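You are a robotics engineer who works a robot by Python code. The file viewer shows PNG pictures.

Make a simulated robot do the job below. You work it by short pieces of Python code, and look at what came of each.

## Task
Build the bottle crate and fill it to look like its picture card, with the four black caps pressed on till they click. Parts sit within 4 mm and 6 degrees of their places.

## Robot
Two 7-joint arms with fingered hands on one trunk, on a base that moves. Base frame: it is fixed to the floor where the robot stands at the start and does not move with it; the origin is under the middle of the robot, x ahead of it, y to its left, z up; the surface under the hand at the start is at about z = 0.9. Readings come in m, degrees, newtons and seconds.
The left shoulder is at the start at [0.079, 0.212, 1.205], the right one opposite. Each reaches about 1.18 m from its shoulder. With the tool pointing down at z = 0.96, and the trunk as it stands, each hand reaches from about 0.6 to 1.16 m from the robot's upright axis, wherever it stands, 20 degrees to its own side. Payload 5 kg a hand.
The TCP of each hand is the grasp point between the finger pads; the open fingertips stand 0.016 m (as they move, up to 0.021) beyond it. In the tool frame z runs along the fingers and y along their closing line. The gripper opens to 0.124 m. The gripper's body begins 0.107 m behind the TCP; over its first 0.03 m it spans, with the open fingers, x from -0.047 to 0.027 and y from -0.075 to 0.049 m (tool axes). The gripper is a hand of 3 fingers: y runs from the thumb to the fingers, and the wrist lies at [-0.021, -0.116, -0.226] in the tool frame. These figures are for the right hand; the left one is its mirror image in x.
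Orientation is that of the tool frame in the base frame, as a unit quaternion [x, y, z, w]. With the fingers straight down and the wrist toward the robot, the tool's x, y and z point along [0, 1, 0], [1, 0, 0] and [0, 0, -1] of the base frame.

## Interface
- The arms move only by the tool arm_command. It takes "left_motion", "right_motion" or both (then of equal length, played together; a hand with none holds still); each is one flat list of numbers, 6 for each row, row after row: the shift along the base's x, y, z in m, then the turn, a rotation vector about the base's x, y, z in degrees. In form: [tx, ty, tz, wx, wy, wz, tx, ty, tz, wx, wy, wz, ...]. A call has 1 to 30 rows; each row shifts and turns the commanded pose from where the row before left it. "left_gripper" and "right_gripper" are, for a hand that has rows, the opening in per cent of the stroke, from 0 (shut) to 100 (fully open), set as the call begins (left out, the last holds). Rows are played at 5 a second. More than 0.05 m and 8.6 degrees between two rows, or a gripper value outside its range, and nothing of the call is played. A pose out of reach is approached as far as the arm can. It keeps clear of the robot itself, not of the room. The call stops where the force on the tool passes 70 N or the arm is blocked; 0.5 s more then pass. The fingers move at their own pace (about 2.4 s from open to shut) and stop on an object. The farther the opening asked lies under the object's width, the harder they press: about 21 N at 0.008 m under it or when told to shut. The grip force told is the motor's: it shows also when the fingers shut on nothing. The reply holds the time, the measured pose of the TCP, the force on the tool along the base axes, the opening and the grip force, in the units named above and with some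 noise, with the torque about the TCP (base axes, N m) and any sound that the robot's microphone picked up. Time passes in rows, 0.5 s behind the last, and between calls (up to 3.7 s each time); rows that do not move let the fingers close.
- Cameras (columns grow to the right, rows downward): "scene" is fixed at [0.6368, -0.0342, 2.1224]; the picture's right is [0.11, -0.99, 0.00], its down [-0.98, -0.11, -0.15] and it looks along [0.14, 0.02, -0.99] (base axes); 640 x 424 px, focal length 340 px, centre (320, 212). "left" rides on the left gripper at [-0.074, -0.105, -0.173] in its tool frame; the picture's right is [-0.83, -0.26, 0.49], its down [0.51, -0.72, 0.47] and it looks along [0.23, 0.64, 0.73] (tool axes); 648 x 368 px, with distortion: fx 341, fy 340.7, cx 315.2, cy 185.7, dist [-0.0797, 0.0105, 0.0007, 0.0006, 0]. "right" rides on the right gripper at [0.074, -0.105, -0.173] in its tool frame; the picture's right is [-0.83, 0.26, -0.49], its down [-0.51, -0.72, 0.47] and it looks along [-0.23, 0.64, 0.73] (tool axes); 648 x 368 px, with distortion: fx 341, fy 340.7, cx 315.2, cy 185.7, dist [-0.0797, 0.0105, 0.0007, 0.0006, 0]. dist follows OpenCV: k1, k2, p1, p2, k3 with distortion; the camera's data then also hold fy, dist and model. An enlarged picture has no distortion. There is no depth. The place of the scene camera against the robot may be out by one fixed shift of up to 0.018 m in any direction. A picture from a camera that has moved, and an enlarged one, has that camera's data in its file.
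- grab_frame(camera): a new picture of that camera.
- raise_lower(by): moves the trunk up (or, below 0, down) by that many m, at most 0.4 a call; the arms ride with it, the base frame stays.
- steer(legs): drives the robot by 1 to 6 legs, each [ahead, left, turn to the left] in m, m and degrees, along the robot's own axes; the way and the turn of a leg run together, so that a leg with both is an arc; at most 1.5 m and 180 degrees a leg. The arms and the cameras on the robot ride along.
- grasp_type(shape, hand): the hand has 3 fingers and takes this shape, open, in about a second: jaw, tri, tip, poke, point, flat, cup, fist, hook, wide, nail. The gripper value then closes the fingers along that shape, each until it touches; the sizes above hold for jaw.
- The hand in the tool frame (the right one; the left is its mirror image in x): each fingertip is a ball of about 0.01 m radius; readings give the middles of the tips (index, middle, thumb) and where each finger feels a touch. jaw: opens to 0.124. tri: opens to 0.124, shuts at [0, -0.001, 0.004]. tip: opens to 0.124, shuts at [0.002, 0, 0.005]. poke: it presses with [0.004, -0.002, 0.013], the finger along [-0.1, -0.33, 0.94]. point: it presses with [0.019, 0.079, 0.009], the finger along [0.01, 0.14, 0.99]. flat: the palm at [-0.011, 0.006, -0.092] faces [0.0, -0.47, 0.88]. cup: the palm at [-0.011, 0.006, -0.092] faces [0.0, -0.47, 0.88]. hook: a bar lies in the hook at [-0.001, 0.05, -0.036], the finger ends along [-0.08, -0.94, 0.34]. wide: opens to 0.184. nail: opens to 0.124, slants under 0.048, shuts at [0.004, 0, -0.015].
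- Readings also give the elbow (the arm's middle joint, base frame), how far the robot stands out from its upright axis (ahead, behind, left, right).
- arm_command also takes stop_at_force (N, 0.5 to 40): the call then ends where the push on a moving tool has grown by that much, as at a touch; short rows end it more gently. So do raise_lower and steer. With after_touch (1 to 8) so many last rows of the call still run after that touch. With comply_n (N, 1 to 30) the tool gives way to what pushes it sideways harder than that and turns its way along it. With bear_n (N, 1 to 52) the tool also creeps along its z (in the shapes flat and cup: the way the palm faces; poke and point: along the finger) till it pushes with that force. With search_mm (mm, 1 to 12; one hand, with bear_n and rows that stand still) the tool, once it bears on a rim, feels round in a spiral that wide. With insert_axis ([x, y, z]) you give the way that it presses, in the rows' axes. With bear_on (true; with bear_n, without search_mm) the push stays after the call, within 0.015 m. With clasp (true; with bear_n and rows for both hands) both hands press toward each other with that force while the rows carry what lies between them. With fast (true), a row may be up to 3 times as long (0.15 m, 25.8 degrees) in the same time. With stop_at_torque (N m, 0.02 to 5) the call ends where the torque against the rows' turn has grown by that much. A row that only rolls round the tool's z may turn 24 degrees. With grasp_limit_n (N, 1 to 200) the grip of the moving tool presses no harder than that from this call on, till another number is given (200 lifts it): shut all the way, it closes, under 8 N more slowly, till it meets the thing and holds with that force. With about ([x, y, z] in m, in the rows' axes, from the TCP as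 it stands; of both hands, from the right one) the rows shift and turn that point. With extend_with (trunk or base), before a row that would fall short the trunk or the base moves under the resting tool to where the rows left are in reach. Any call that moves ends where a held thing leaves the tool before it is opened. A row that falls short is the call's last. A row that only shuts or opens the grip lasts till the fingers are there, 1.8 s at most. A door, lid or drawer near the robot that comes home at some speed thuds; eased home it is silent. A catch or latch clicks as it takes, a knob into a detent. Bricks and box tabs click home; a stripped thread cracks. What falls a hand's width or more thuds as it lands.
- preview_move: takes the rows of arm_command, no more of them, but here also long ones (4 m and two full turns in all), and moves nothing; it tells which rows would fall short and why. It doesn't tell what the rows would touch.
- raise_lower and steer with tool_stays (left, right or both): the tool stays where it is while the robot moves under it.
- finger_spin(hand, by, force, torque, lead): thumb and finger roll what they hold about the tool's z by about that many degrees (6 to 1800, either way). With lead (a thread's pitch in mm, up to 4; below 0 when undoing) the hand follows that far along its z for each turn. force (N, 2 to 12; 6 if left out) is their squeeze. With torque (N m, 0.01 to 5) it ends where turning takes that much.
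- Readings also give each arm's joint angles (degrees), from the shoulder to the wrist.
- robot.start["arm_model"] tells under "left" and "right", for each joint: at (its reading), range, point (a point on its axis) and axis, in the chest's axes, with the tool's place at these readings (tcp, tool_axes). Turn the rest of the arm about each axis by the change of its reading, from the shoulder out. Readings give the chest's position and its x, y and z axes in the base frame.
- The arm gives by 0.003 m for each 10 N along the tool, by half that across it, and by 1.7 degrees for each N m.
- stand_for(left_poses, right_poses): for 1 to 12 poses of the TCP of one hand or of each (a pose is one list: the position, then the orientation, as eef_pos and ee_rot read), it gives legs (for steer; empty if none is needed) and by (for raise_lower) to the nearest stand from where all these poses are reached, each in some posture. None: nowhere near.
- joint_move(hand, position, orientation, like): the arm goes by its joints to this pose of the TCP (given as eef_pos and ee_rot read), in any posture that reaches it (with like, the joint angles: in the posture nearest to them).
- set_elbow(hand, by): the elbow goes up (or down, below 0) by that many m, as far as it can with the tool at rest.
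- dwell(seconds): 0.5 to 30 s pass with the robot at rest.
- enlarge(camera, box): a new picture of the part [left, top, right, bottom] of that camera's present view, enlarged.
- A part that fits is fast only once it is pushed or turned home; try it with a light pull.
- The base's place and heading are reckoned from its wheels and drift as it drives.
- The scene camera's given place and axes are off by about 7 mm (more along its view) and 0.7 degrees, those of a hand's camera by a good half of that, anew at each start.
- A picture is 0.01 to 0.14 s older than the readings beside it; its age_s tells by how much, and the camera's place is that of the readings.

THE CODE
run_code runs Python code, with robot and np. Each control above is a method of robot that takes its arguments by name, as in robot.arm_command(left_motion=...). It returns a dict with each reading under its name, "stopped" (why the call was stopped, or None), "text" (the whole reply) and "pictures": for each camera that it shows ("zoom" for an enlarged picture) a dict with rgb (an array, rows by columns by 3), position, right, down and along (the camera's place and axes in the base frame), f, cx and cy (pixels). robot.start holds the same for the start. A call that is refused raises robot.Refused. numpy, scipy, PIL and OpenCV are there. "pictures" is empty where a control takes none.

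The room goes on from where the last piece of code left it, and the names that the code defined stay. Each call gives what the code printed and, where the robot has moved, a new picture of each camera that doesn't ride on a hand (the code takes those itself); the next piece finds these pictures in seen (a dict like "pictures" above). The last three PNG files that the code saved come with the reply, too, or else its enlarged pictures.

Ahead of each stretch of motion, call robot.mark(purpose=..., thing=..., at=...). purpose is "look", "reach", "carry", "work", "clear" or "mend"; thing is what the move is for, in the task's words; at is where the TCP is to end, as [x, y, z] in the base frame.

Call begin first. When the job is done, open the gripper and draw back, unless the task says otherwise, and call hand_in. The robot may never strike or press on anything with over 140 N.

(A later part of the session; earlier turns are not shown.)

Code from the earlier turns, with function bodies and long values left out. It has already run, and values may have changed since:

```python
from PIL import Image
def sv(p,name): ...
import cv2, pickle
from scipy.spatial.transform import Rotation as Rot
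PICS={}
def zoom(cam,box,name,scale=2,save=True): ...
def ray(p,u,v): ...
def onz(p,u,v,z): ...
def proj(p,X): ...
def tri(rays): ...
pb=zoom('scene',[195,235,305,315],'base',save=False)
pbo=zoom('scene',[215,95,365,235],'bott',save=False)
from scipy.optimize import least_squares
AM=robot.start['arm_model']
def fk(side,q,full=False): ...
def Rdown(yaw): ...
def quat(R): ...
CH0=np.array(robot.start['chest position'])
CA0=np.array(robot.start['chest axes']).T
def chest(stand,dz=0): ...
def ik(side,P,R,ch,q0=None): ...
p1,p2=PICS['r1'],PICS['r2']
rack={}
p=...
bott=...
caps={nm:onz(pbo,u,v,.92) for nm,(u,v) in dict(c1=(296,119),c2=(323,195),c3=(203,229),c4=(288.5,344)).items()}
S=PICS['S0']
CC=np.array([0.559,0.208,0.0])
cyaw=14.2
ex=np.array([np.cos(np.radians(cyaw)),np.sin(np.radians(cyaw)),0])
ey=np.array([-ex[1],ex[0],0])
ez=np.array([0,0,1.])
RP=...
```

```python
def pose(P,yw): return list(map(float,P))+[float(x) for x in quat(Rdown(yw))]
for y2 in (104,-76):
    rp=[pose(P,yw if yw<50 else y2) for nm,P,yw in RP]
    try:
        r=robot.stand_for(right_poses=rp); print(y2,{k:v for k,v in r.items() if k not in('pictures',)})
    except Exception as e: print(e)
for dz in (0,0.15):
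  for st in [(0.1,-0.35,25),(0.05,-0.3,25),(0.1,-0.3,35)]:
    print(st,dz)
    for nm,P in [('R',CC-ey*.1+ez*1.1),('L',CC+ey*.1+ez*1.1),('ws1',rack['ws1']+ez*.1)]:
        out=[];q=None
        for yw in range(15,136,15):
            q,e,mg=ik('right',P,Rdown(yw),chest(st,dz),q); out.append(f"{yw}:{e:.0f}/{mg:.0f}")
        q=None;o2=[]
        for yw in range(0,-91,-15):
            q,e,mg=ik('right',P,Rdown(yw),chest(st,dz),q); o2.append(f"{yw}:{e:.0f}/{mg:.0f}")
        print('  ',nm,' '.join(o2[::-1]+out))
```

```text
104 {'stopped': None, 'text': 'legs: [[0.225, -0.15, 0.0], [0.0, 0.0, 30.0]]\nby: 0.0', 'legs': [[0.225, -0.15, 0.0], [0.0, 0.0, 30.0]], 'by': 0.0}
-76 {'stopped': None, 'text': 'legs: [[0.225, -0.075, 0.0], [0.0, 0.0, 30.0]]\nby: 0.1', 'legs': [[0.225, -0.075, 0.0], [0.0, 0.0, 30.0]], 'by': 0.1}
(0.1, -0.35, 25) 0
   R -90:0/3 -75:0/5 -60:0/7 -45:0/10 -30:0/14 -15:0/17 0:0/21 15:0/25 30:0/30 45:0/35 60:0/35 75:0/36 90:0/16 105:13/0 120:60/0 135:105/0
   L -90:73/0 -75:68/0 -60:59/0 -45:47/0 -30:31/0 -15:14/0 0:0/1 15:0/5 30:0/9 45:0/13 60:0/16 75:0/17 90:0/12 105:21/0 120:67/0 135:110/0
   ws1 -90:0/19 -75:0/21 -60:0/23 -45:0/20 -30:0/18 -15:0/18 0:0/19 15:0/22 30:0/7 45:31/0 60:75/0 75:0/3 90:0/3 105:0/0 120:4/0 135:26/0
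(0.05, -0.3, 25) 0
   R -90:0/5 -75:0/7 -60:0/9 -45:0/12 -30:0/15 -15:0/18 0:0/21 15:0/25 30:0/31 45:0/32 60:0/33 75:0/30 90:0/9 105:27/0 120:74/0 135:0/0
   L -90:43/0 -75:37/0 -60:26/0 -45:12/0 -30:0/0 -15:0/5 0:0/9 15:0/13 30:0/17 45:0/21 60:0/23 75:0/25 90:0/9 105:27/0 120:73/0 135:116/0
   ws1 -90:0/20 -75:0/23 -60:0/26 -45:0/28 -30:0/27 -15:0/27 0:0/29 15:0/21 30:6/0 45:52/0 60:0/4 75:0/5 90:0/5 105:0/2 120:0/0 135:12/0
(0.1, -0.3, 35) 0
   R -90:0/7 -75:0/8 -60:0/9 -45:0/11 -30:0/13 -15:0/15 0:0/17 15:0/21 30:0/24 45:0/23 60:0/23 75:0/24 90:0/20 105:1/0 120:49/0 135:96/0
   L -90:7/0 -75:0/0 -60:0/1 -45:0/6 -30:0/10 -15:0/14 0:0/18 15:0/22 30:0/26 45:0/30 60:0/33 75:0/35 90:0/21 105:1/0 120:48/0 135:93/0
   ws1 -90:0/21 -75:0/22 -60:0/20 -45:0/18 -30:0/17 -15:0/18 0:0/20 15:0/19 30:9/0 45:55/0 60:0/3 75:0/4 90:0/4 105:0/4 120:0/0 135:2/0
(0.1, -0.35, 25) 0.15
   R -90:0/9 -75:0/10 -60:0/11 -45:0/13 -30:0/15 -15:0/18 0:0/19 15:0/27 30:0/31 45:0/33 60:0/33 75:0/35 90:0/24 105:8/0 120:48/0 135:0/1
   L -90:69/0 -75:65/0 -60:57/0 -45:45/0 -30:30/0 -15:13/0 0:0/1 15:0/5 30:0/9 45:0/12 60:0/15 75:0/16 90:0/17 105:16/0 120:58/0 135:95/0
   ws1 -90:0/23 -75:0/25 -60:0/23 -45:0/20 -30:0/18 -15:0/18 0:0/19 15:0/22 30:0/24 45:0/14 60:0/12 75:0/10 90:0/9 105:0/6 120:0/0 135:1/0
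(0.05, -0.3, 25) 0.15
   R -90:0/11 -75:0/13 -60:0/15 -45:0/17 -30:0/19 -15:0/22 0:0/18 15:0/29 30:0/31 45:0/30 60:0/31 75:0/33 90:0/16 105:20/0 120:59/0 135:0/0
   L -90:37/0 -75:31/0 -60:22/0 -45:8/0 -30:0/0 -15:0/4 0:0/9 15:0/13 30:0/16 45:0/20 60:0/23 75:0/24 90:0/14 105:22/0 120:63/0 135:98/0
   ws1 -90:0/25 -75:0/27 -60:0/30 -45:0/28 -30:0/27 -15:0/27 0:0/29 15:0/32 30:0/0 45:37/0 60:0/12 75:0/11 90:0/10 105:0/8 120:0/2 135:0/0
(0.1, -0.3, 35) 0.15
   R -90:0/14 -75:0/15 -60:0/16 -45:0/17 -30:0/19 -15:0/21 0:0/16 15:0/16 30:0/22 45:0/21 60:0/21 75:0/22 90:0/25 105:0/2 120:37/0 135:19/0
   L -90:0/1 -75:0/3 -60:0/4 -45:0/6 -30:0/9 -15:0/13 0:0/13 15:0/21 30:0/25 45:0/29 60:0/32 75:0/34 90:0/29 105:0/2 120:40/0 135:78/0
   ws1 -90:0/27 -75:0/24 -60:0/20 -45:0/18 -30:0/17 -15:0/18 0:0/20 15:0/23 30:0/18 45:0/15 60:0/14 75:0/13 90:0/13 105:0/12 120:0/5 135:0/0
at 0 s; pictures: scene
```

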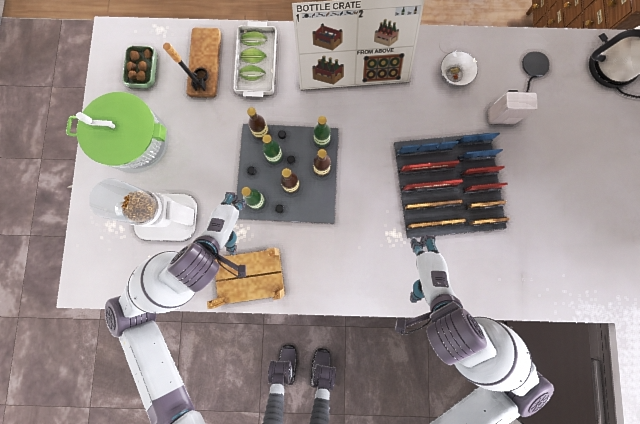

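```python
import time
for nm,P,yw in RP:
    q,e,mg=ik('right',P,Rdown(yw),chest((0.1,-0.3,35),0.1)); 
    q2,e2,mg2=ik('right',P,Rdown(yw),chest((0.1,-0.3,35),0.1),[104,56,-35,122,71,-110,49])
    print(nm,q.round(),round(e),round(mg),'|',q2.round(),round(e2),round(mg2))
t=time.time()
res=[]
for x in (0.08,0.16):
 for y in (-0.15,-0.25,-0.35):
  for h in (25,35,45,55):
   for dz in (0.12,):
    ch=chest((x,y,h),dz)
    m={}
    for nm,P,yw in RP:
        if nm in('nearup','bl','Rup','L'): continue
        for y2 in ([yw] if yw<50 else [104,-76]):
            q,e,mg=ik('right',P,Rdown(y2),ch); m[(nm,y2)]=mg if e<.5 else -e
    base=min(v for k,v in m.items() if k[1] in(12,14))
    res.append(((x,y,h,dz),round(base),round(min(m[('R',104)],m[('Lup',104)])),round(min(m[('R',-76)],m[('Lup',-76)]))))
for r_ in res: print(r_)
print(time.time()-t)
```

```text
wl1 [  71.  101.  -68.  131. -142.   51. -100.] 0 13 | [ 62. 101. -60. 131.  37. -50.  82.] 0 13
ws1 [  81.  115.  -84.  120. -130.   28. -121.] 0 24 | [ 64. 116. -74. 120.  43. -22.  72.] 0 24
bs2 [  57.   77.  -26.   75. -112.   53. -162.] 0 10 | [ 53.  75. -20.  75.  66. -55.  17.] 0 60
bs2up [  69.   80.  -29.   77. -110.   62. -163.] 0 9 | [ 61.  77. -17.  77.  66. -66.  15.] 0 49
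bl [  74.   73.  -47.   90. -126.   60. -138.] 0 34 | [ 68.  71. -37.  90.  52. -63.  40.] 0 52
near [ 124.    4. -110.  109. -122.   93.  -50.] 0 22 | [ 114.    7. -101.  109.   50. -102.  124.] 0 13
nearup [ 140.    6. -104.  111. -106.   93.  -55.] 0 22 | [ 136.    7. -100.  111.   71.  -98.  124.] 0 17
far [ 121.   11. -108.   98. -126.   86.  -66.] 0 29 | [105.  13. -88.  98.  39. -99. 102.] 0 16
R [ 122.   35. -109.  113. -104.   37. -166.] 0 6 | [ 82.  32. -61. 113.  63. -70.  -1.] 0 31
Rup [ 121.   38.  -88.  115.  -93.   56. -170.] 0 2 | [101.  34. -64. 115.  77. -74.   7.] 0 29
L [ 118.   12. -104.   89.  -99.   40. -167.] 0 5 | [ 95.  12. -74.  89.  64. -62.   3.] 0 35
Lup [ 123.   14.  -90.   91.  -93.   54. -170.] 0 2 | [110.  12. -75.  91.  76. -67.   8.] 0 35
((0.08, -0.15, 25, 0.12), -17, 0, 7)
((0.08, -0.15, 35, 0.12), -19, 0, 9)
((0.08, -0.15, 45, 0.12), -23, 0, 10)
((0.08, -0.15, 55, 0.12), -31, 0, 10)
((0.08, -0.25, 25, 0.12), 1, -5, -6)
((0.08, -0.25, 35, 0.12), 2, 3, 6)
((0.08, -0.25, 45, 0.12), 1, 7, 7)
((0.08, -0.25, 55, 0.12), -4, 6, 7)
((0.08, -0.35, 25, 0.12), 9, -20, -64)
((0.08, -0.35, 35, 0.12), 10, -8, -18)
((0.08, -0.35, 45, 0.12), 14, 1, 1)
((0.08, -0.35, 55, 0.12), 12, 6, 5)
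((0.16, -0.15, 25, 0.12), 0, 11, 7)
((0.16, -0.15, 35, 0.12), -3, 10, 10)
((0.16, -0.15, 45, 0.12), -10, 6, 11)
((0.16, -0.15, 55, 0.12), -18, 1, 12)
((0.16, -0.25, 25, 0.12), 9, 10, -14)
((0.16, -0.25, 35, 0.12), 7, 14, 7)
((0.16, -0.25, 45, 0.12), 6, 15, 8)
((0.16, -0.25, 55, 0.12), 4, 10, 9)
((0.16, -0.35, 25, 0.12), 8, 1, -72)
((0.16, -0.35, 35, 0.12), 6, 7, -22)
((0.16, -0.35, 45, 0.12), 3, 13, 2)
((0.16, -0.35, 55, 0.12), 2, 18, 5)
63.835861921310425
at 0 s; pictures: none, as the robot has not moved
```

```python
LOG=[]
ST={}
def upd(r):
    global ST
    ST={k:v for k,v in r.items() if k!='pictures'}; LOG.append(ST); return r
def mosaic(cam,box,name,z=6):
    # stitched, undistorted enlargement of a part of a camera's view (for the scene camera: same axes for all tiles)
    pass
robot.mark(purpose='reach',thing='wooden side panel in the rack',at=[0.6343,-0.2795,1.32])
r=upd(robot.raise_lower(by=0.10)); print(r['text'])
```

```text
t: 1.8
left_eef_pos: [0.7072, 0.2239, 1.2447]
left_ee_rot: [0.707, 0.707, -0.002, 0.002]
left_force: [-0.4, -0.2, 0.8]
left_torque: [0.0, -0.01, 0.0]
left_width: 0.1238
left_grip_force: 0.0
left_shape: jaw
left_fingertips: [[-0.0089, 0.0719, 0.0046], [0.0162, 0.0702, 0.0052], [0.0, -0.073, 0.0021]]
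left_joint angles: [80.4, 37.6, -28.0, 113.7, 47.7, -112.1, 39.4]
left_elbow: [0.4061, 0.4955, 1.1506]
right_eef_pos: [0.6349, -0.2804, 1.323]
right_ee_rot: [0.707, 0.707, 0.0, 0.001]
right_force: [-0.1, -0.5, -0.2]
right_torque: [0.01, 0.03, -0.01]
right_width: 0.1237
right_grip_force: 0.0
right_shape: jaw
right_fingertips: [[0.0086, 0.071, 0.0045], [-0.016, 0.0723, 0.0046], [0.0003, -0.0718, 0.0016]]
right_joint angles: [99.0, 57.7, -44.0, 118.6, -109.4, 103.6, -131.4]
right_elbow: [0.326, -0.6029, 1.2863]
trunk travel left (down, up): [-0.5, 0.063]
robot x, y, heading: [-0.0002, -0.0043, -0.3]
stands out: [0.803, 0.26, 0.585, 0.698]
chest position: [0.0314, -0.0007, 1.3195]
chest axes: [[0.942, 0.0, -0.3357], [0.0, 1.0, 0.0], [0.3357, 0.0, 0.942]]
at 2 s; pictures: scene
```

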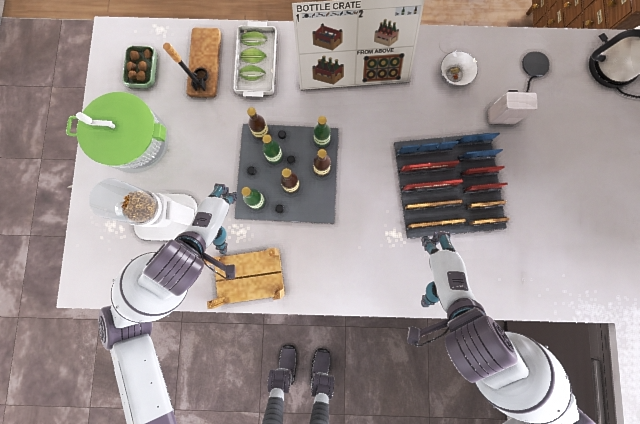

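```python
CH0=np.array(ST['chest position']); CA0=np.array(ST['chest axes']).T
def grab(cam,name,save=True,scale=2):
    r=robot.grab_frame(camera=cam); p=r['pictures'][cam]; PICS[name]=p
    if save:
        im=Image.fromarray(p['rgb']); im.resize((im.width*scale,im.height*scale),Image.LANCZOS).save(name+'.png')
    return p
grab('left','L1');grab('right','R1')
RP2=[x for x in RP if x[0] not in('nearup','bl','Rup','L')]+[('b1',bott['b1'],45),('b1up',bott['b1']+ez*.15,45),('c1',caps['c1'],45)]
for st in [(0.16,-0.25,30),(0.16,-0.25,38),(0.2,-0.25,30),(0.2,-0.25,38),(0.2,-0.3,35),(0.18,-0.22,33),(0.22,-0.2,30)]:
    out=[]
    for nm,P,yw in RP2:
        q,e,mg=ik('right',P,Rdown(yw),chest(st))
        out.append(f"{nm}:{e:.0f}/{mg:.0f}")
    print(st,' '.join(out))
```

```text
(0.16, -0.25, 30) wl1:0/10 ws1:0/23 bs2:0/13 bs2up:0/11 near:0/19 far:0/27 R:0/10 Lup:0/8 b1:0/1 b1up:1/0 c1:0/6
(0.16, -0.25, 38) wl1:0/8 ws1:0/22 bs2:0/16 bs2up:0/13 near:0/18 far:0/26 R:0/11 Lup:0/12 b1:0/6 b1up:0/4 c1:0/12
(0.2, -0.25, 30) wl1:0/5 ws1:0/18 bs2:0/20 bs2up:0/16 near:0/18 far:0/25 R:0/13 Lup:0/14 b1:0/9 b1up:0/6 c1:0/17
(0.2, -0.25, 38) wl1:0/3 ws1:0/17 bs2:0/24 bs2up:0/18 near:0/16 far:0/25 R:0/19 Lup:0/18 b1:0/11 b1up:0/11 c1:0/20
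(0.2, -0.3, 35) wl1:0/3 ws1:0/14 bs2:0/28 bs2up:0/23 near:0/18 far:0/25 R:0/19 Lup:0/13 b1:0/8 b1up:0/7 c1:0/16
(0.18, -0.22, 33) wl1:0/7 ws1:0/22 bs2:0/14 bs2up:0/11 near:0/18 far:0/27 R:0/17 Lup:0/13 b1:0/6 b1up:0/7 c1:0/15
(0.22, -0.2, 30) wl1:0/4 ws1:0/20 bs2:0/16 bs2up:0/12 near:0/15 far:0/25 R:0/16 Lup:0/20 b1:0/16 b1up:0/12 c1:0/23
at 2 s; pictures: L1.png, R1.png
```

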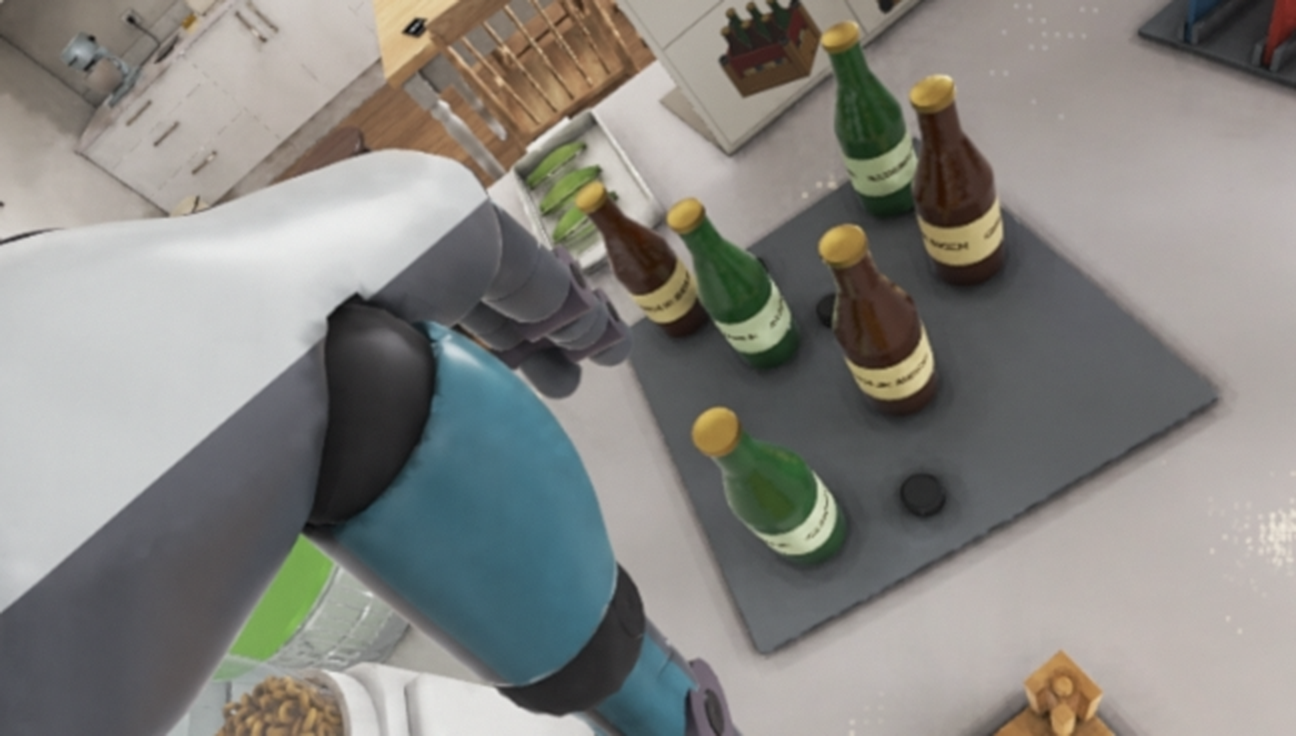

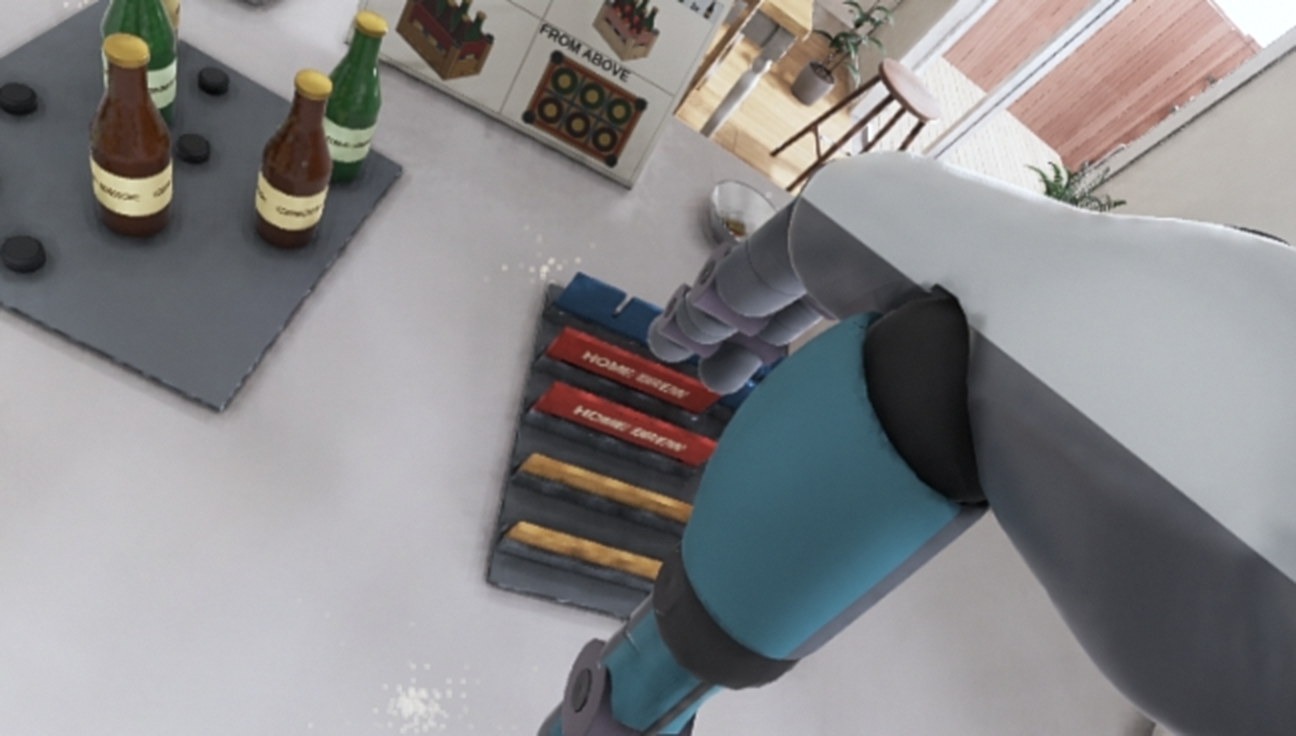

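```python
SZ={'scene':(640,424),'left':(648,368),'right':(648,368)}
def big(cam,box,k,name):
    """stitched pinhole picture of box at k times the size. Coordinates are continuous (pixel i spans i..i+1)."""
    W,H=SZ[cam]; tw,th=W/k,H/k
    nx=max(1,int(np.ceil((box[2]-box[0])/(tw*.9)-0.1))); ny=max(1,int(np.ceil((box[3]-box[1])/(th*.9)-0.1)))
    xs=np.linspace(box[0],box[2]-tw,nx) if nx>1 else [(box[0]+box[2]-tw)/2]
    ys=np.linspace(box[1],box[3]-th,ny) if ny>1 else [(box[1]+box[3]-th)/2]
    T=[]
    for y in ys:
        for x in xs:
            x=min(max(x,0),W-tw); y=min(max(y,0),H-th)
            T.append(robot.enlarge(camera=cam,box=[float(x),float(y),float(x+tw),float(y+th)])['pictures']['zoom'])
    f=float(np.mean([t['f'] for t in T]))
    x0=min(-t['cx']/t['f'] for t in T);x1=max((t['rgb'].shape[1]-t['cx'])/t['f'] for t in T)
    y0=min(-t['cy']/t['f'] for t in T);y1=max((t['rgb'].shape[0]-t['cy'])/t['f'] for t in T)
    cx,cy=-x0*f,-y0*f; w,h=int((x1-x0)*f),int((y1-y0)*f)
    acc=np.zeros((h,w,3),np.float32);ws=np.zeros((h,w),np.float32)
    for t in T:
        s=f/t['f']; M=np.array([[s,0,cx-s*t['cx']+.5*s-.5],[0,s,cy-s*t['cy']+.5*s-.5]])
        hh,ww=t['rgb'].shape[:2]
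        wt=np.minimum.outer(np.minimum(np.arange(hh)+.5,hh-.5-np.arange(hh)),np.minimum(np.arange(ww)+.5,ww-.5-np.arange(ww))).astype(np.float32)
        a=cv2.warpAffine(t['rgb'].astype(np.float32),M,(w,h),flags=cv2.INTER_CUBIC,borderMode=cv2.BORDER_REPLICATE)
        b=cv2.warpAffine(wt,M,(w,h))
        acc+=a*b[...,None];ws+=b
    rgb=np.clip(acc/np.maximum(ws,1e-6)[...,None],0,255).astype(np.uint8)
    A=np.mean([np.array([t['right'],t['down'],t['along']]) for t in T],0); U,_,V=np.linalg.svd(A);A=U@V
    p=dict(rgb=rgb,position=np.mean([t['position'] for t in T],0),right=A[0],down=A[1],along=A[2],f=f,cx=cx,cy=cy,cam=cam,st=dict(ST),
           tiles=[{k_:v for k_,v in t.items() if k_!='rgb'} for t in T])
    PICS[name]=p; return p
def show(p,name,box=None,s=1):
    im=p['rgb'] if isinstance(p,dict) else p
    if box is not None: im=im[box[1]:box[3],box[0]:box[2]]
    if s!=1: im=cv2.resize(im,None,fx=s,fy=s,interpolation=cv2.INTER_CUBIC if s>1 else cv2.INTER_AREA)
    Image.fromarray(im).save(name+'.png')
t=time.time()
p=big('left',[260,0,648,368],3,'LB1'); print(p['rgb'].shape,time.time()-t)
for t_ in p['tiles']: print(t_)
p=big('right',[0,0,400,368],3,'RB1')
p=big('scene',[190,0,540,320],6,'SB1'); print(p['rgb'].shape,time.time()-t)
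show(PICS['LB1'],'a');show(PICS['RB1'],'b');show(PICS['SB1'],'c',s=.6)
```

```text
(1129, 1178, 3) 9.325320720672607
{'position': array([0.6027, 0.1511, 1.4192]), 'right': array([-0.2621, -0.8325, -0.4881]), 'down': array([-0.7215,  0.505 , -0.4738]), 'along': array([ 0.641 ,  0.2279, -0.733 ]), 'f': 969.8, 'cx': 166.2, 'cy': 552.1, 'age_s': 0.021}
{'position': array([0.6027, 0.1511, 1.4192]), 'right': array([-0.2621, -0.8325, -0.4881]), 'down': array([-0.7215,  0.505 , -0.4738]), 'along': array([ 0.641 ,  0.2279, -0.733 ]), 'f': 883.6, 'cx': -306.4, 'cy': 535.9, 'age_s': 0.021}
{'position': array([0.6027, 0.1511, 1.4192]), 'right': array([-0.2621, -0.8325, -0.4881]), 'down': array([-0.7215,  0.505 , -0.4738]), 'along': array([ 0.641 ,  0.2279, -0.733 ]), 'f': 1001.2, 'cx': 163.7, 'cy': 314.8, 'age_s': 0.021}
{'position': array([0.6027, 0.1511, 1.4192]), 'right': array([-0.2621, -0.8325, -0.4881]), 'down': array([-0.7215,  0.505 , -0.4738]), 'along': array([ 0.641 ,  0.2279, -0.733 ]), 'f': 904.4, 'cx': -312.6, 'cy': 310.1, 'age_s': 0.021}
{'position': array([0.6027, 0.1511, 1.4192]), 'right': array([-0.2621, -0.8325, -0.4881]), 'down': array([-0.7215,  0.505 , -0.4738]), 'along': array([ 0.641 ,  0.2279, -0.733 ]), 'f': 1002.9, 'cx': 163.7, 'cy': 67.7, 'age_s': 0.021}
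{'position': array([0.6027, 0.1511, 1.4192]), 'right': array([-0.2621, -0.8325, -0.4881]), 'down': array([-0.7215,  0.505 , -0.4738]), 'along': array([ 0.641 ,  0.2279, -0.733 ]), 'f': 906.7, 'cx': -313.7, 'cy': 73.1, 'age_s': 0.021}
{'position': array([0.6027, 0.1511, 1.4192]), 'right': array([-0.2621, -0.8325, -0.4881]), 'down': array([-0.7215,  0.505 , -0.4738]), 'along': array([ 0.641 ,  0.2279, -0.733 ]), 'f': 976.7, 'cx': 165.6, 'cy': -171.5, 'age_s': 0.021}
{'position': array([0.6027, 0.1511, 1.4192]), 'right': array([-0.2621, -0.8325, -0.4881]), 'down': array([-0.7215,  0.505 , -0.4738]), 'along': array([ 0.641 ,  0.2279, -0.733 ]), 'f': 887.6, 'cx': -307.5, 'cy': -154.2, 'age_s': 0.021}
(1919, 2099, 3) 42.553844928741455
at 2 s; pictures: a.png, b.png, c.png
```

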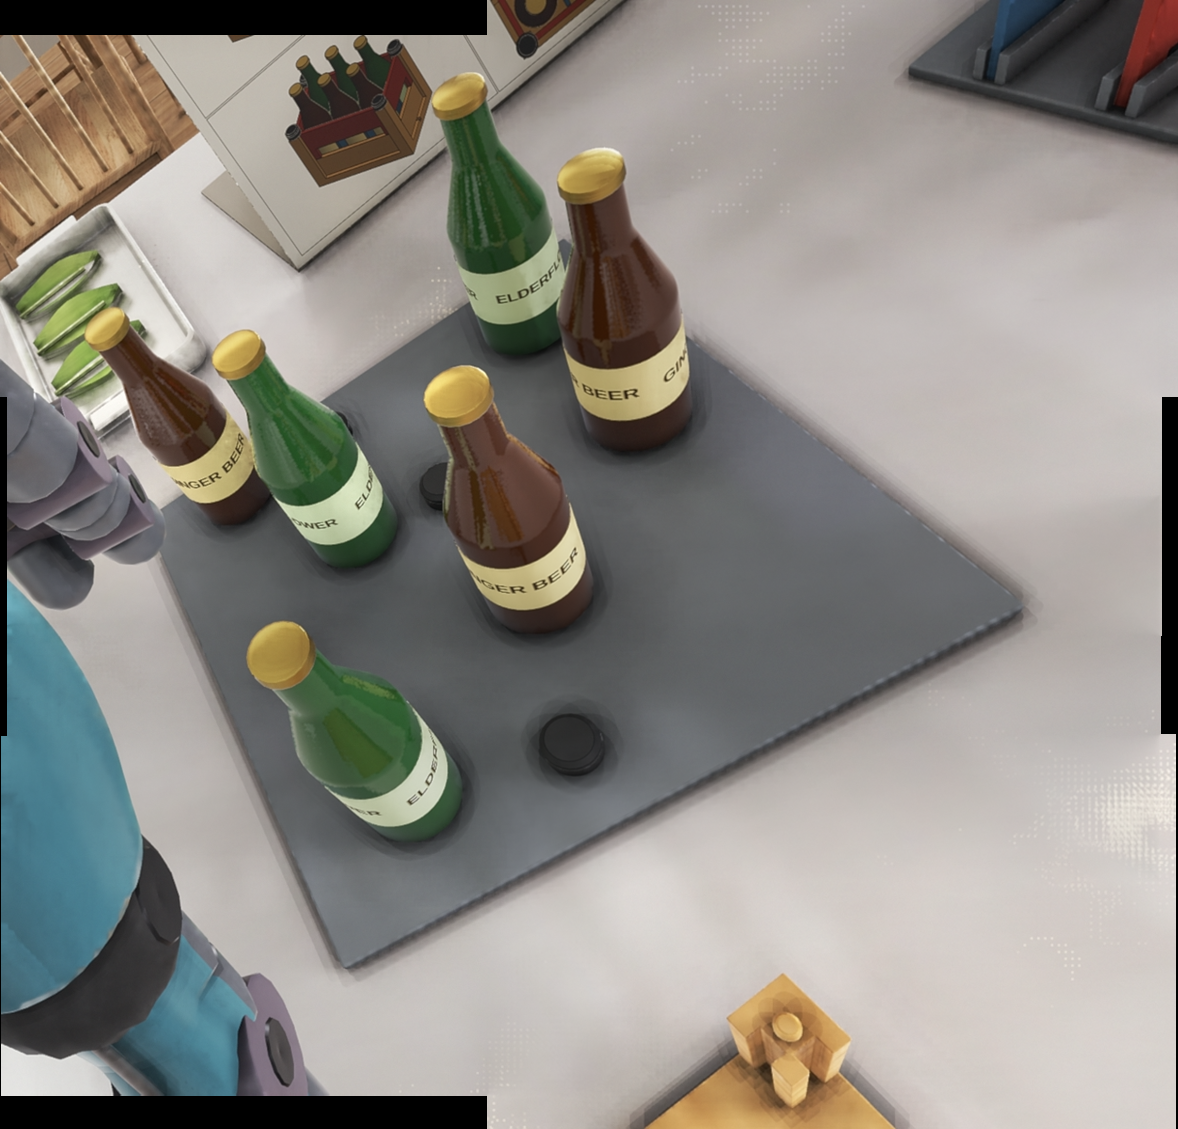

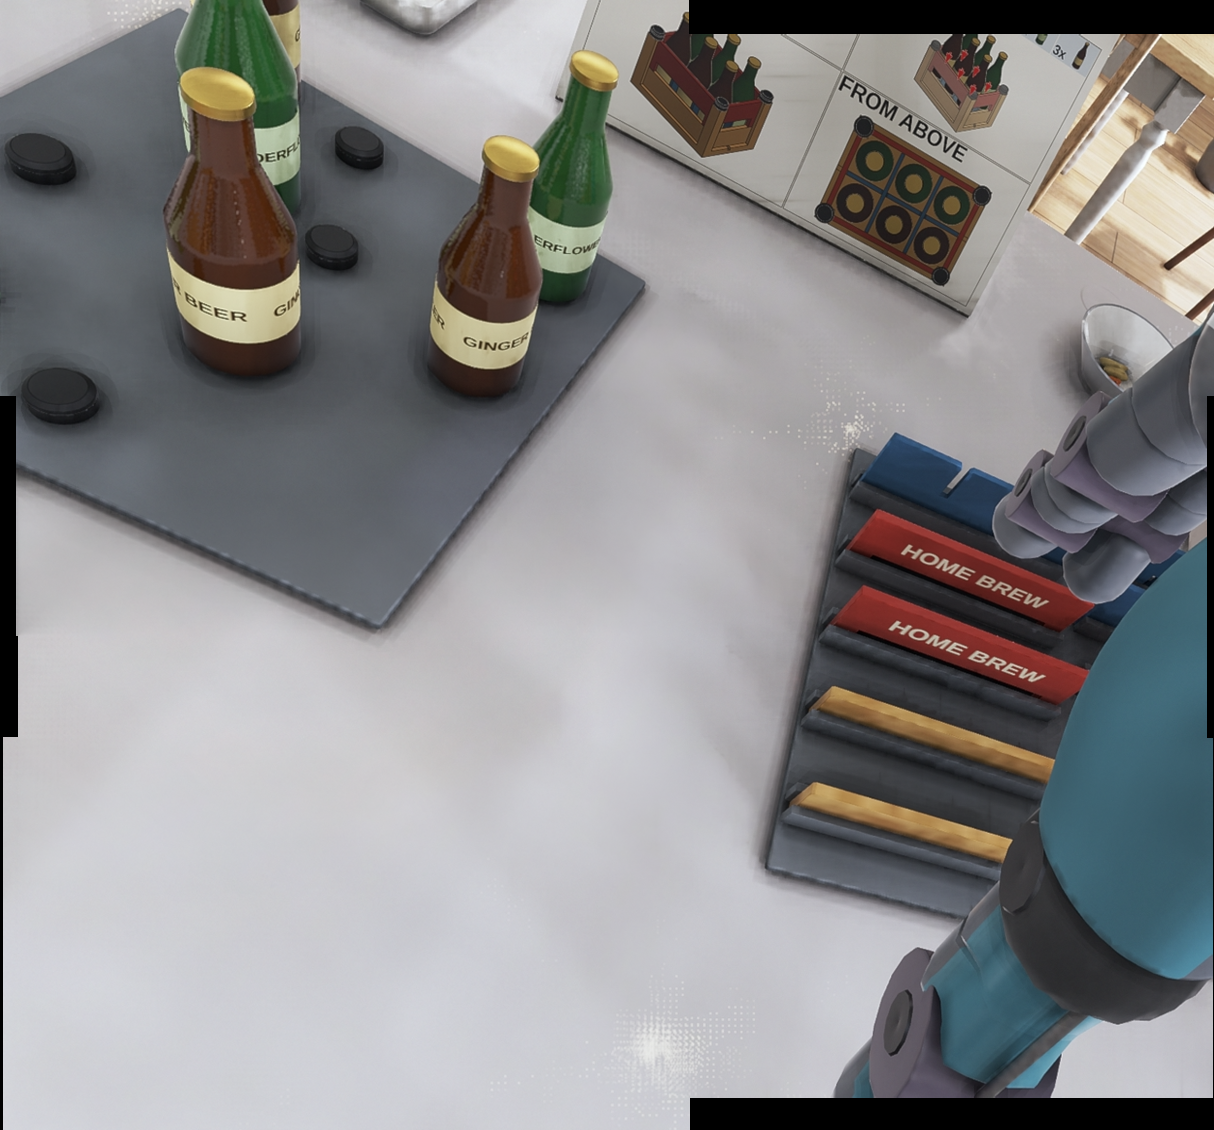

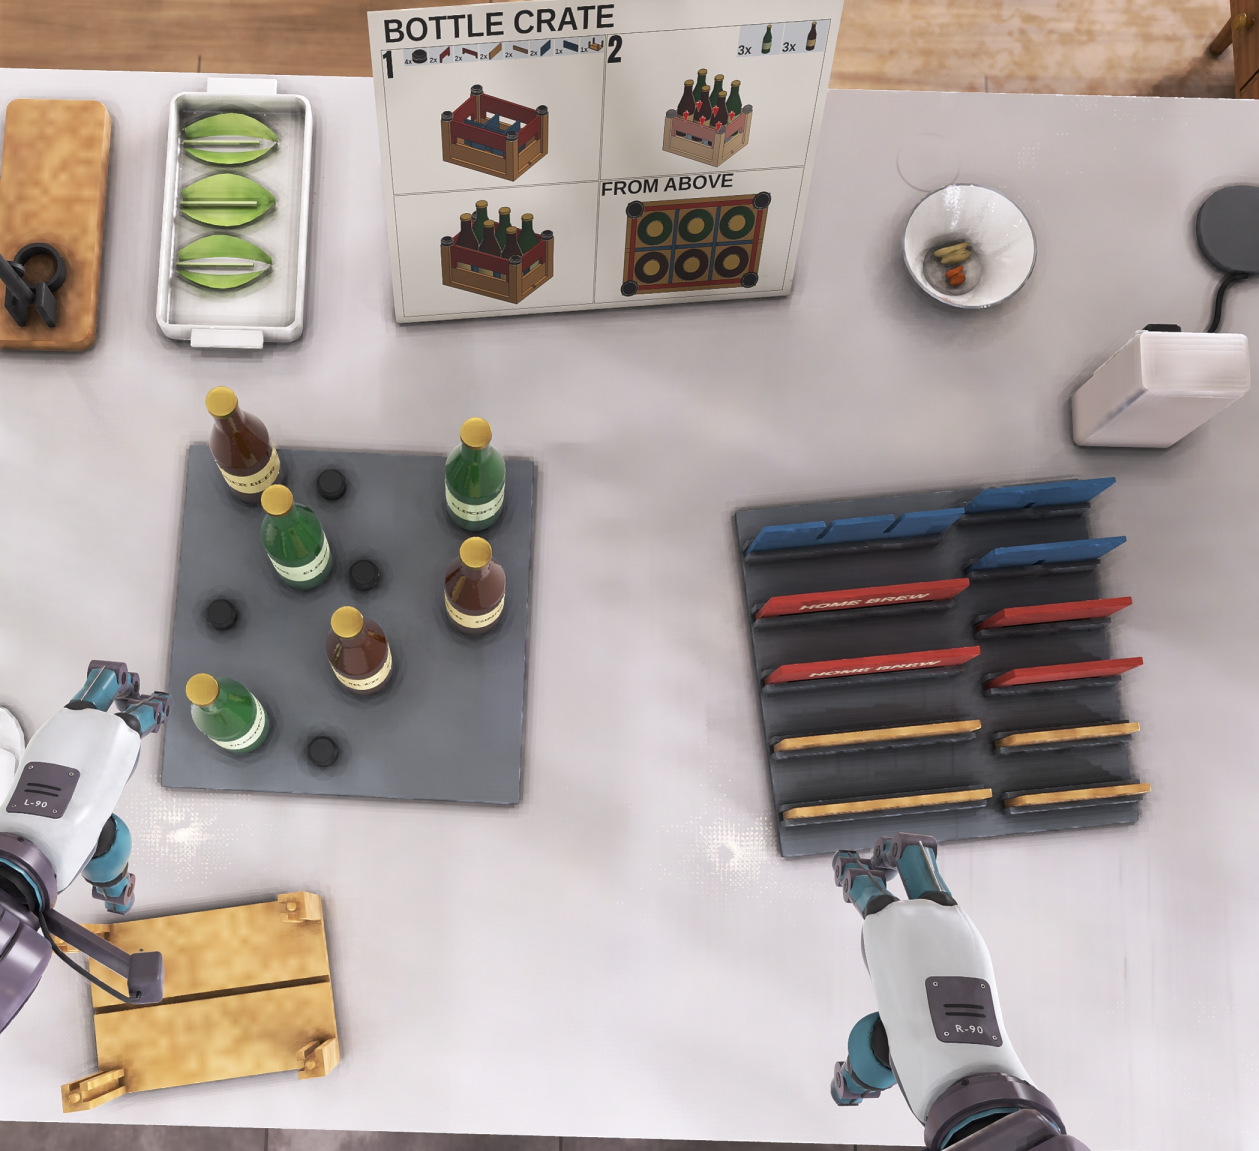

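```python
robot.mark(purpose='reach',thing='wooden side panel in the rack',at=[0.865,-0.11,1.32])
r=upd(robot.steer(legs=[[0.113,-0.262,33.3]])); print(r['text'])
```

```text
t: 4.9
left_eef_pos: [0.6381, 0.3701, 1.2477]
left_ee_rot: [0.471, 0.882, -0.001, 0.003]
left_force: [-0.1, 0.2, 0.1]
left_torque: [0.0, -0.06, -0.02]
left_width: 0.1238
left_grip_force: 0.1
left_shape: jaw
left_fingertips: [[-0.0089, 0.0719, 0.0046], [0.0162, 0.0702, 0.0052], [0.0, -0.073, 0.0021]]
left_joint angles: [80.5, 37.6, -28.0, 113.7, 47.7, -112.1, 39.5]
left_elbow: [0.242, 0.4225, 1.1521]
right_eef_pos: [0.8601, -0.0885, 1.3234]
right_ee_rot: [0.47, 0.883, -0.001, 0.002]
right_force: [-0.4, 0.3, 0.3]
right_torque: [0.0, -0.03, 0.03]
right_width: 0.1237
right_grip_force: 0.0
right_shape: jaw
right_fingertips: [[0.0086, 0.071, 0.0045], [-0.016, 0.0723, 0.0046], [0.0003, -0.0718, 0.0016]]
right_joint angles: [99.0, 57.7, -44.0, 118.6, -109.4, 103.6, -131.4]
right_elbow: [0.7844, -0.5298, 1.2874]
trunk travel left (down, up): [-0.5, 0.063]
robot x, y, heading: [0.1786, -0.2103, 33.7]
stands out: [0.8, 0.26, 0.586, 0.697]
chest position: [0.2021, -0.1927, 1.32]
chest axes: [[0.7832, 0.5246, -0.3338], [-0.5567, 0.8307, -0.0006], [0.277, 0.1863, 0.9426]]
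at 5 s; pictures: scene
```

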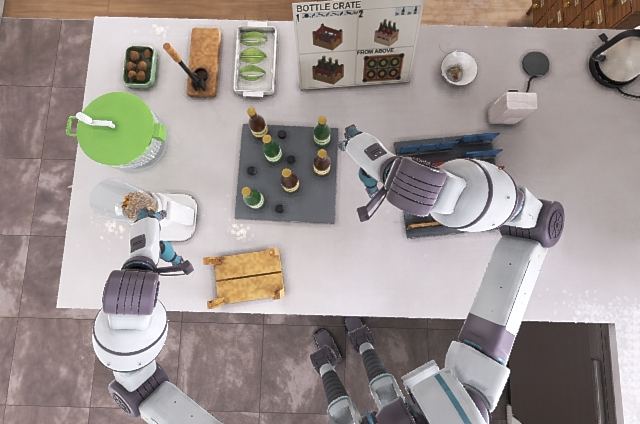

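```python
big('left',[260,0,648,368],3,'LB2');big('right',[0,0,400,368],3,'RB2');big('scene',[195,240,295,312],6,'SB2')
show(PICS['LB2'],'a');show(PICS['RB2'],'b');show(PICS['SB2'],'c',s=2)
```

```text
at 5 s; pictures: a.png, b.png, c.png
```

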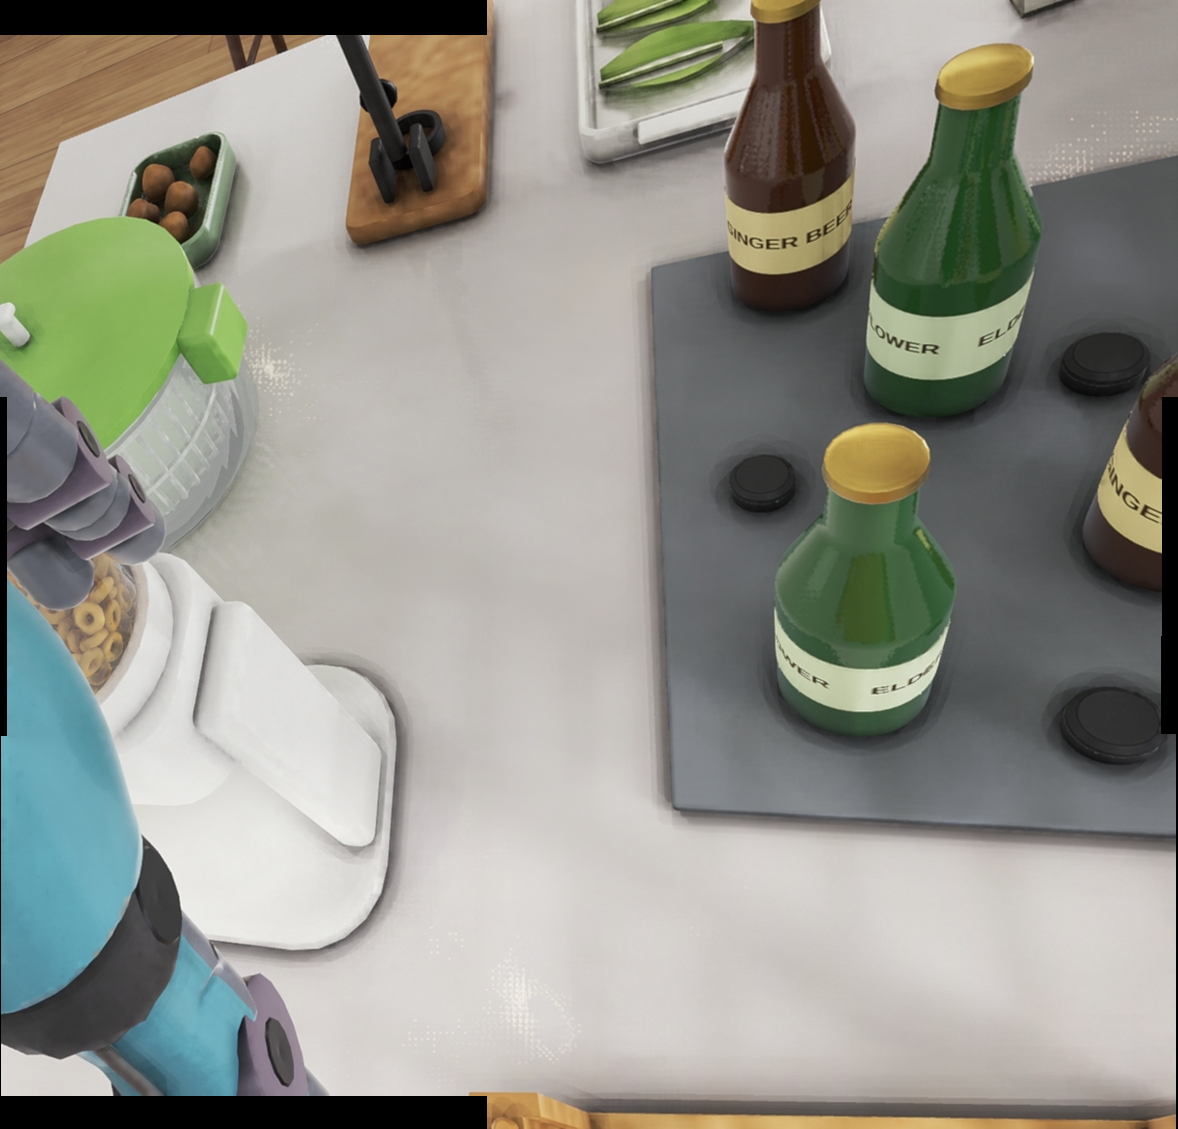

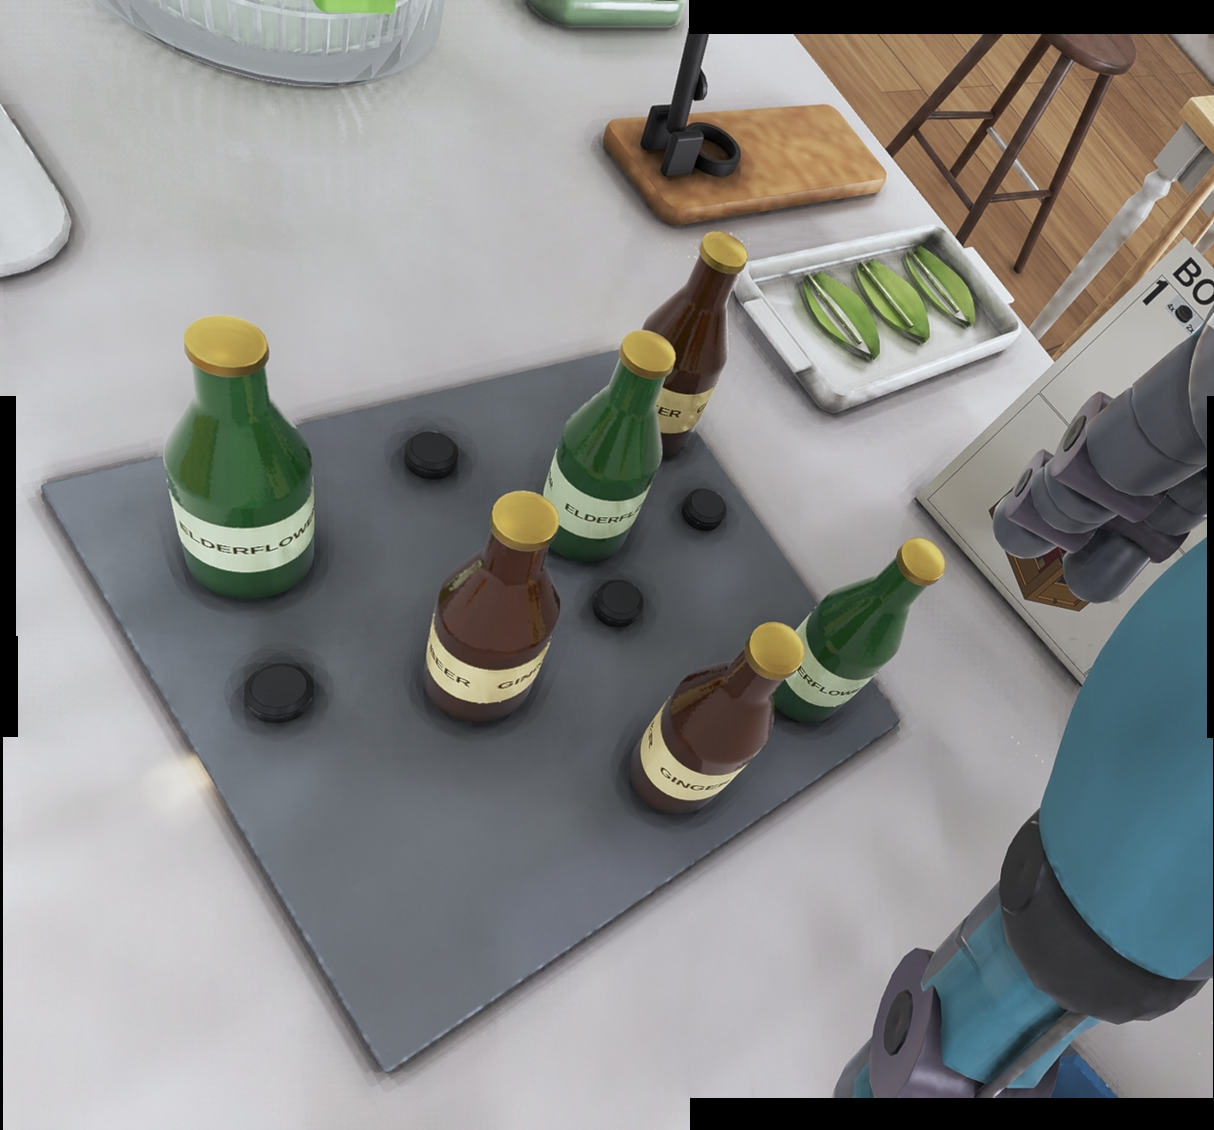

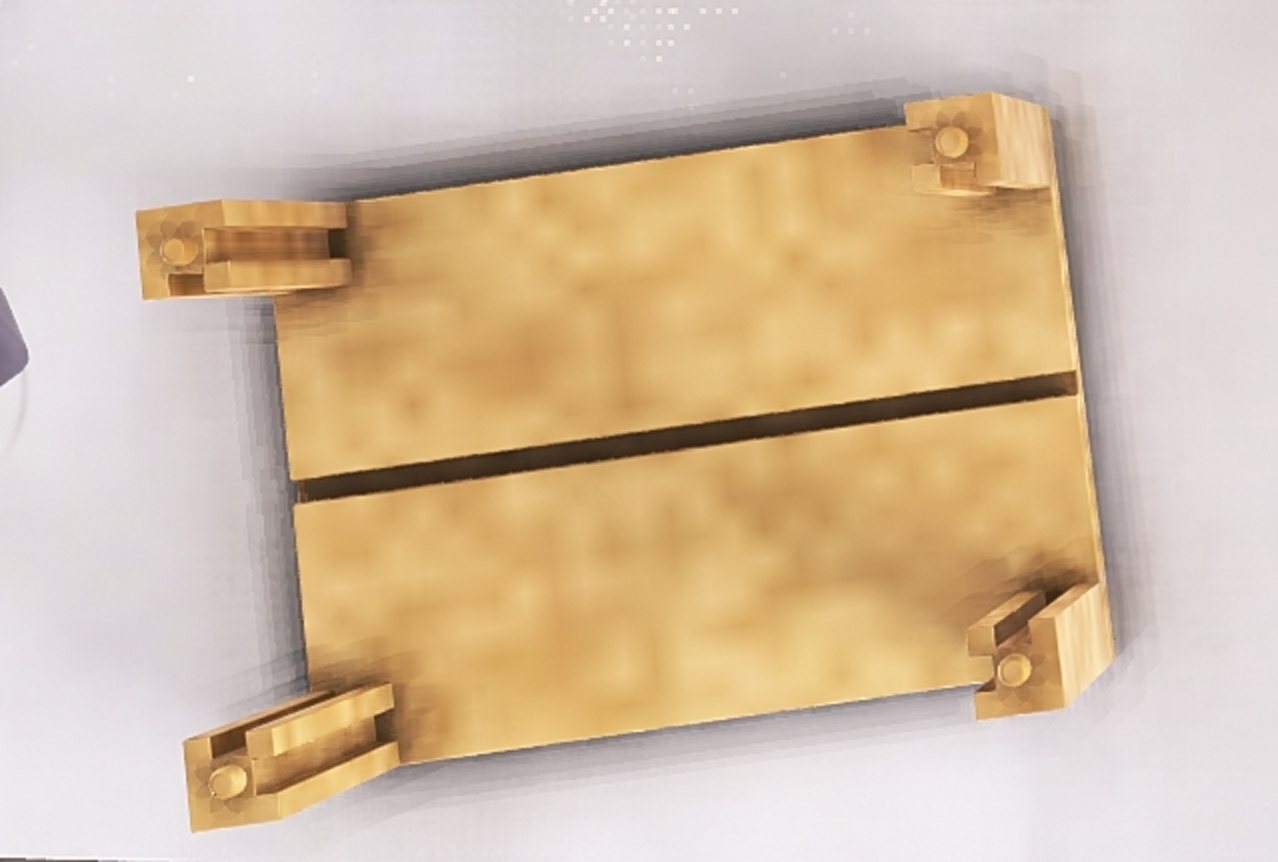

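```python
def blob(p,u,v,kind,R=60):
    im=p['rgb']; x0,y0=max(0,int(u-R)),max(0,int(v-R)); c=im[y0:int(v+R),x0:int(u+R)].astype(np.float32)
    c=cv2.resize(c,None,fx=4,fy=4,interpolation=cv2.INTER_CUBIC); c=cv2.GaussianBlur(c,(0,0),2)
    if kind=='gold':
        r_,g_,b_=c[...,0],c[...,1],c[...,2]
        m=((r_-b_)>45)&(g_>0.62*r_)&(g_<0.99*r_)&(r_>95)
    else:
        g=c.mean(2); cu,cv=int((u-x0)*4),int((v-y0)*4); inn=np.median(g[cv-20:cv+20,cu-20:cu+20]); out=np.median(g)
        m=g<inn+(out-inn)*0.33
    m=cv2.morphologyEx(m.astype(np.uint8),cv2.MORPH_CLOSE,np.ones((9,9),np.uint8)); m=cv2.morphologyEx(m,cv2.MORPH_OPEN,np.ones((15,15),np.uint8))
    cs,_=cv2.findContours(m,cv2.RETR_EXTERNAL,cv2.CHAIN_APPROX_NONE)
    k=max(cs,key=lambda k:cv2.pointPolygonTest(k,(float((u-x0)*4),float((v-y0)*4)),True))
    h=cv2.convexHull(k); M=cv2.moments(h)
    return (x0+(M['m10']/M['m00']+.5)/4,y0+(M['m01']/M['m00']+.5)/4),(h[:,0]+.5)/4+[x0,y0]
def sheet(items,name,R=24,s=5,cols=6):
    tiles=[]
    for it in items:
        vw,lab,(u,v)=it[:3]; im=PICS[vw]['rgb']
        M=np.array([[s,0,(R-u+.5)*s-.5],[0,s,(R-v+.5)*s-.5]]); c=cv2.warpAffine(im,M,(2*R*s,2*R*s),flags=cv2.INTER_CUBIC)
        lo,hi=np.percentile(c,0.5),np.percentile(c,99.5); c=np.clip((c-lo)*255./max(hi-lo,40),0,255).astype(np.uint8)
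        n=R*s
        for a,b in[((n-14,n),(n-5,n)),((n+5,n),(n+14,n)),((n,n-14),(n,n-5)),((n,n+5),(n,n+14))]: cv2.line(c,a,b,(0,255,255),1)
        if len(it)>3: cv2.polylines(c,[np.round(((it[3]-[u,v])+R)*s-.5).astype(np.int32)],True,(255,0,255),1)
        cv2.putText(c,f'{vw} {lab}',(3,13),cv2.FONT_HERSHEY_SIMPLEX,.45,(255,0,0),1); tiles.append(c)
    while len(tiles)%cols: tiles.append(np.zeros_like(tiles[0]))
    Image.fromarray(np.vstack([np.hstack(tiles[i:i+cols]) for i in range(0,len(tiles),cols)])).save(name+'.png')
k=1/.6
init={'LB1':dict(b1=(105,326),g1=(237,351),g2=(459,91),b2=(591,171),b3=(457,392),g3=(279,652),c4=(571,742)),
'RB1':dict(b3=(217,89),b2=(511,154),g2=(594,67),c3=(40,157),c1=(359,147),c2=(332,246),c4=(59,394)),
'LB2':dict(g1=(984,74),g3=(876,462),c3=(762,482),c2=(1104,363),c4=(1110,724)),
'RB2':dict(g3=(226,345),b3=(525,520),g1=(648,354),b1=(723,252),b2=(775,650),g2=(921,560),c3=(431,454),c1=(704,508),c2=(618,602),c4=(279,691)),
'SB1':{n:(a*k,b*k) for n,(a,b) in dict(b1=(221,402),g1=(276,500),g2=(475,433),b2=(475,552),b3=(346,622),g3=(202,689),c1=(331,485),c2=(364,575),c3=(221,614),c4=(322,751)).items()}}
OBS={};items=[]
for vw,d in init.items():
    for n,(u,v) in d.items():
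        c,h=blob(PICS[vw],u,v,'black' if n[0]=='c' else 'gold',R=70 if vw!='SB1' else 50); OBS[(vw,n)]=c; items.append((vw,n,c,h))
sheet(items,'a',R=56,s=2,cols=7)
```

```text
at 5 s; pictures: a.png
```

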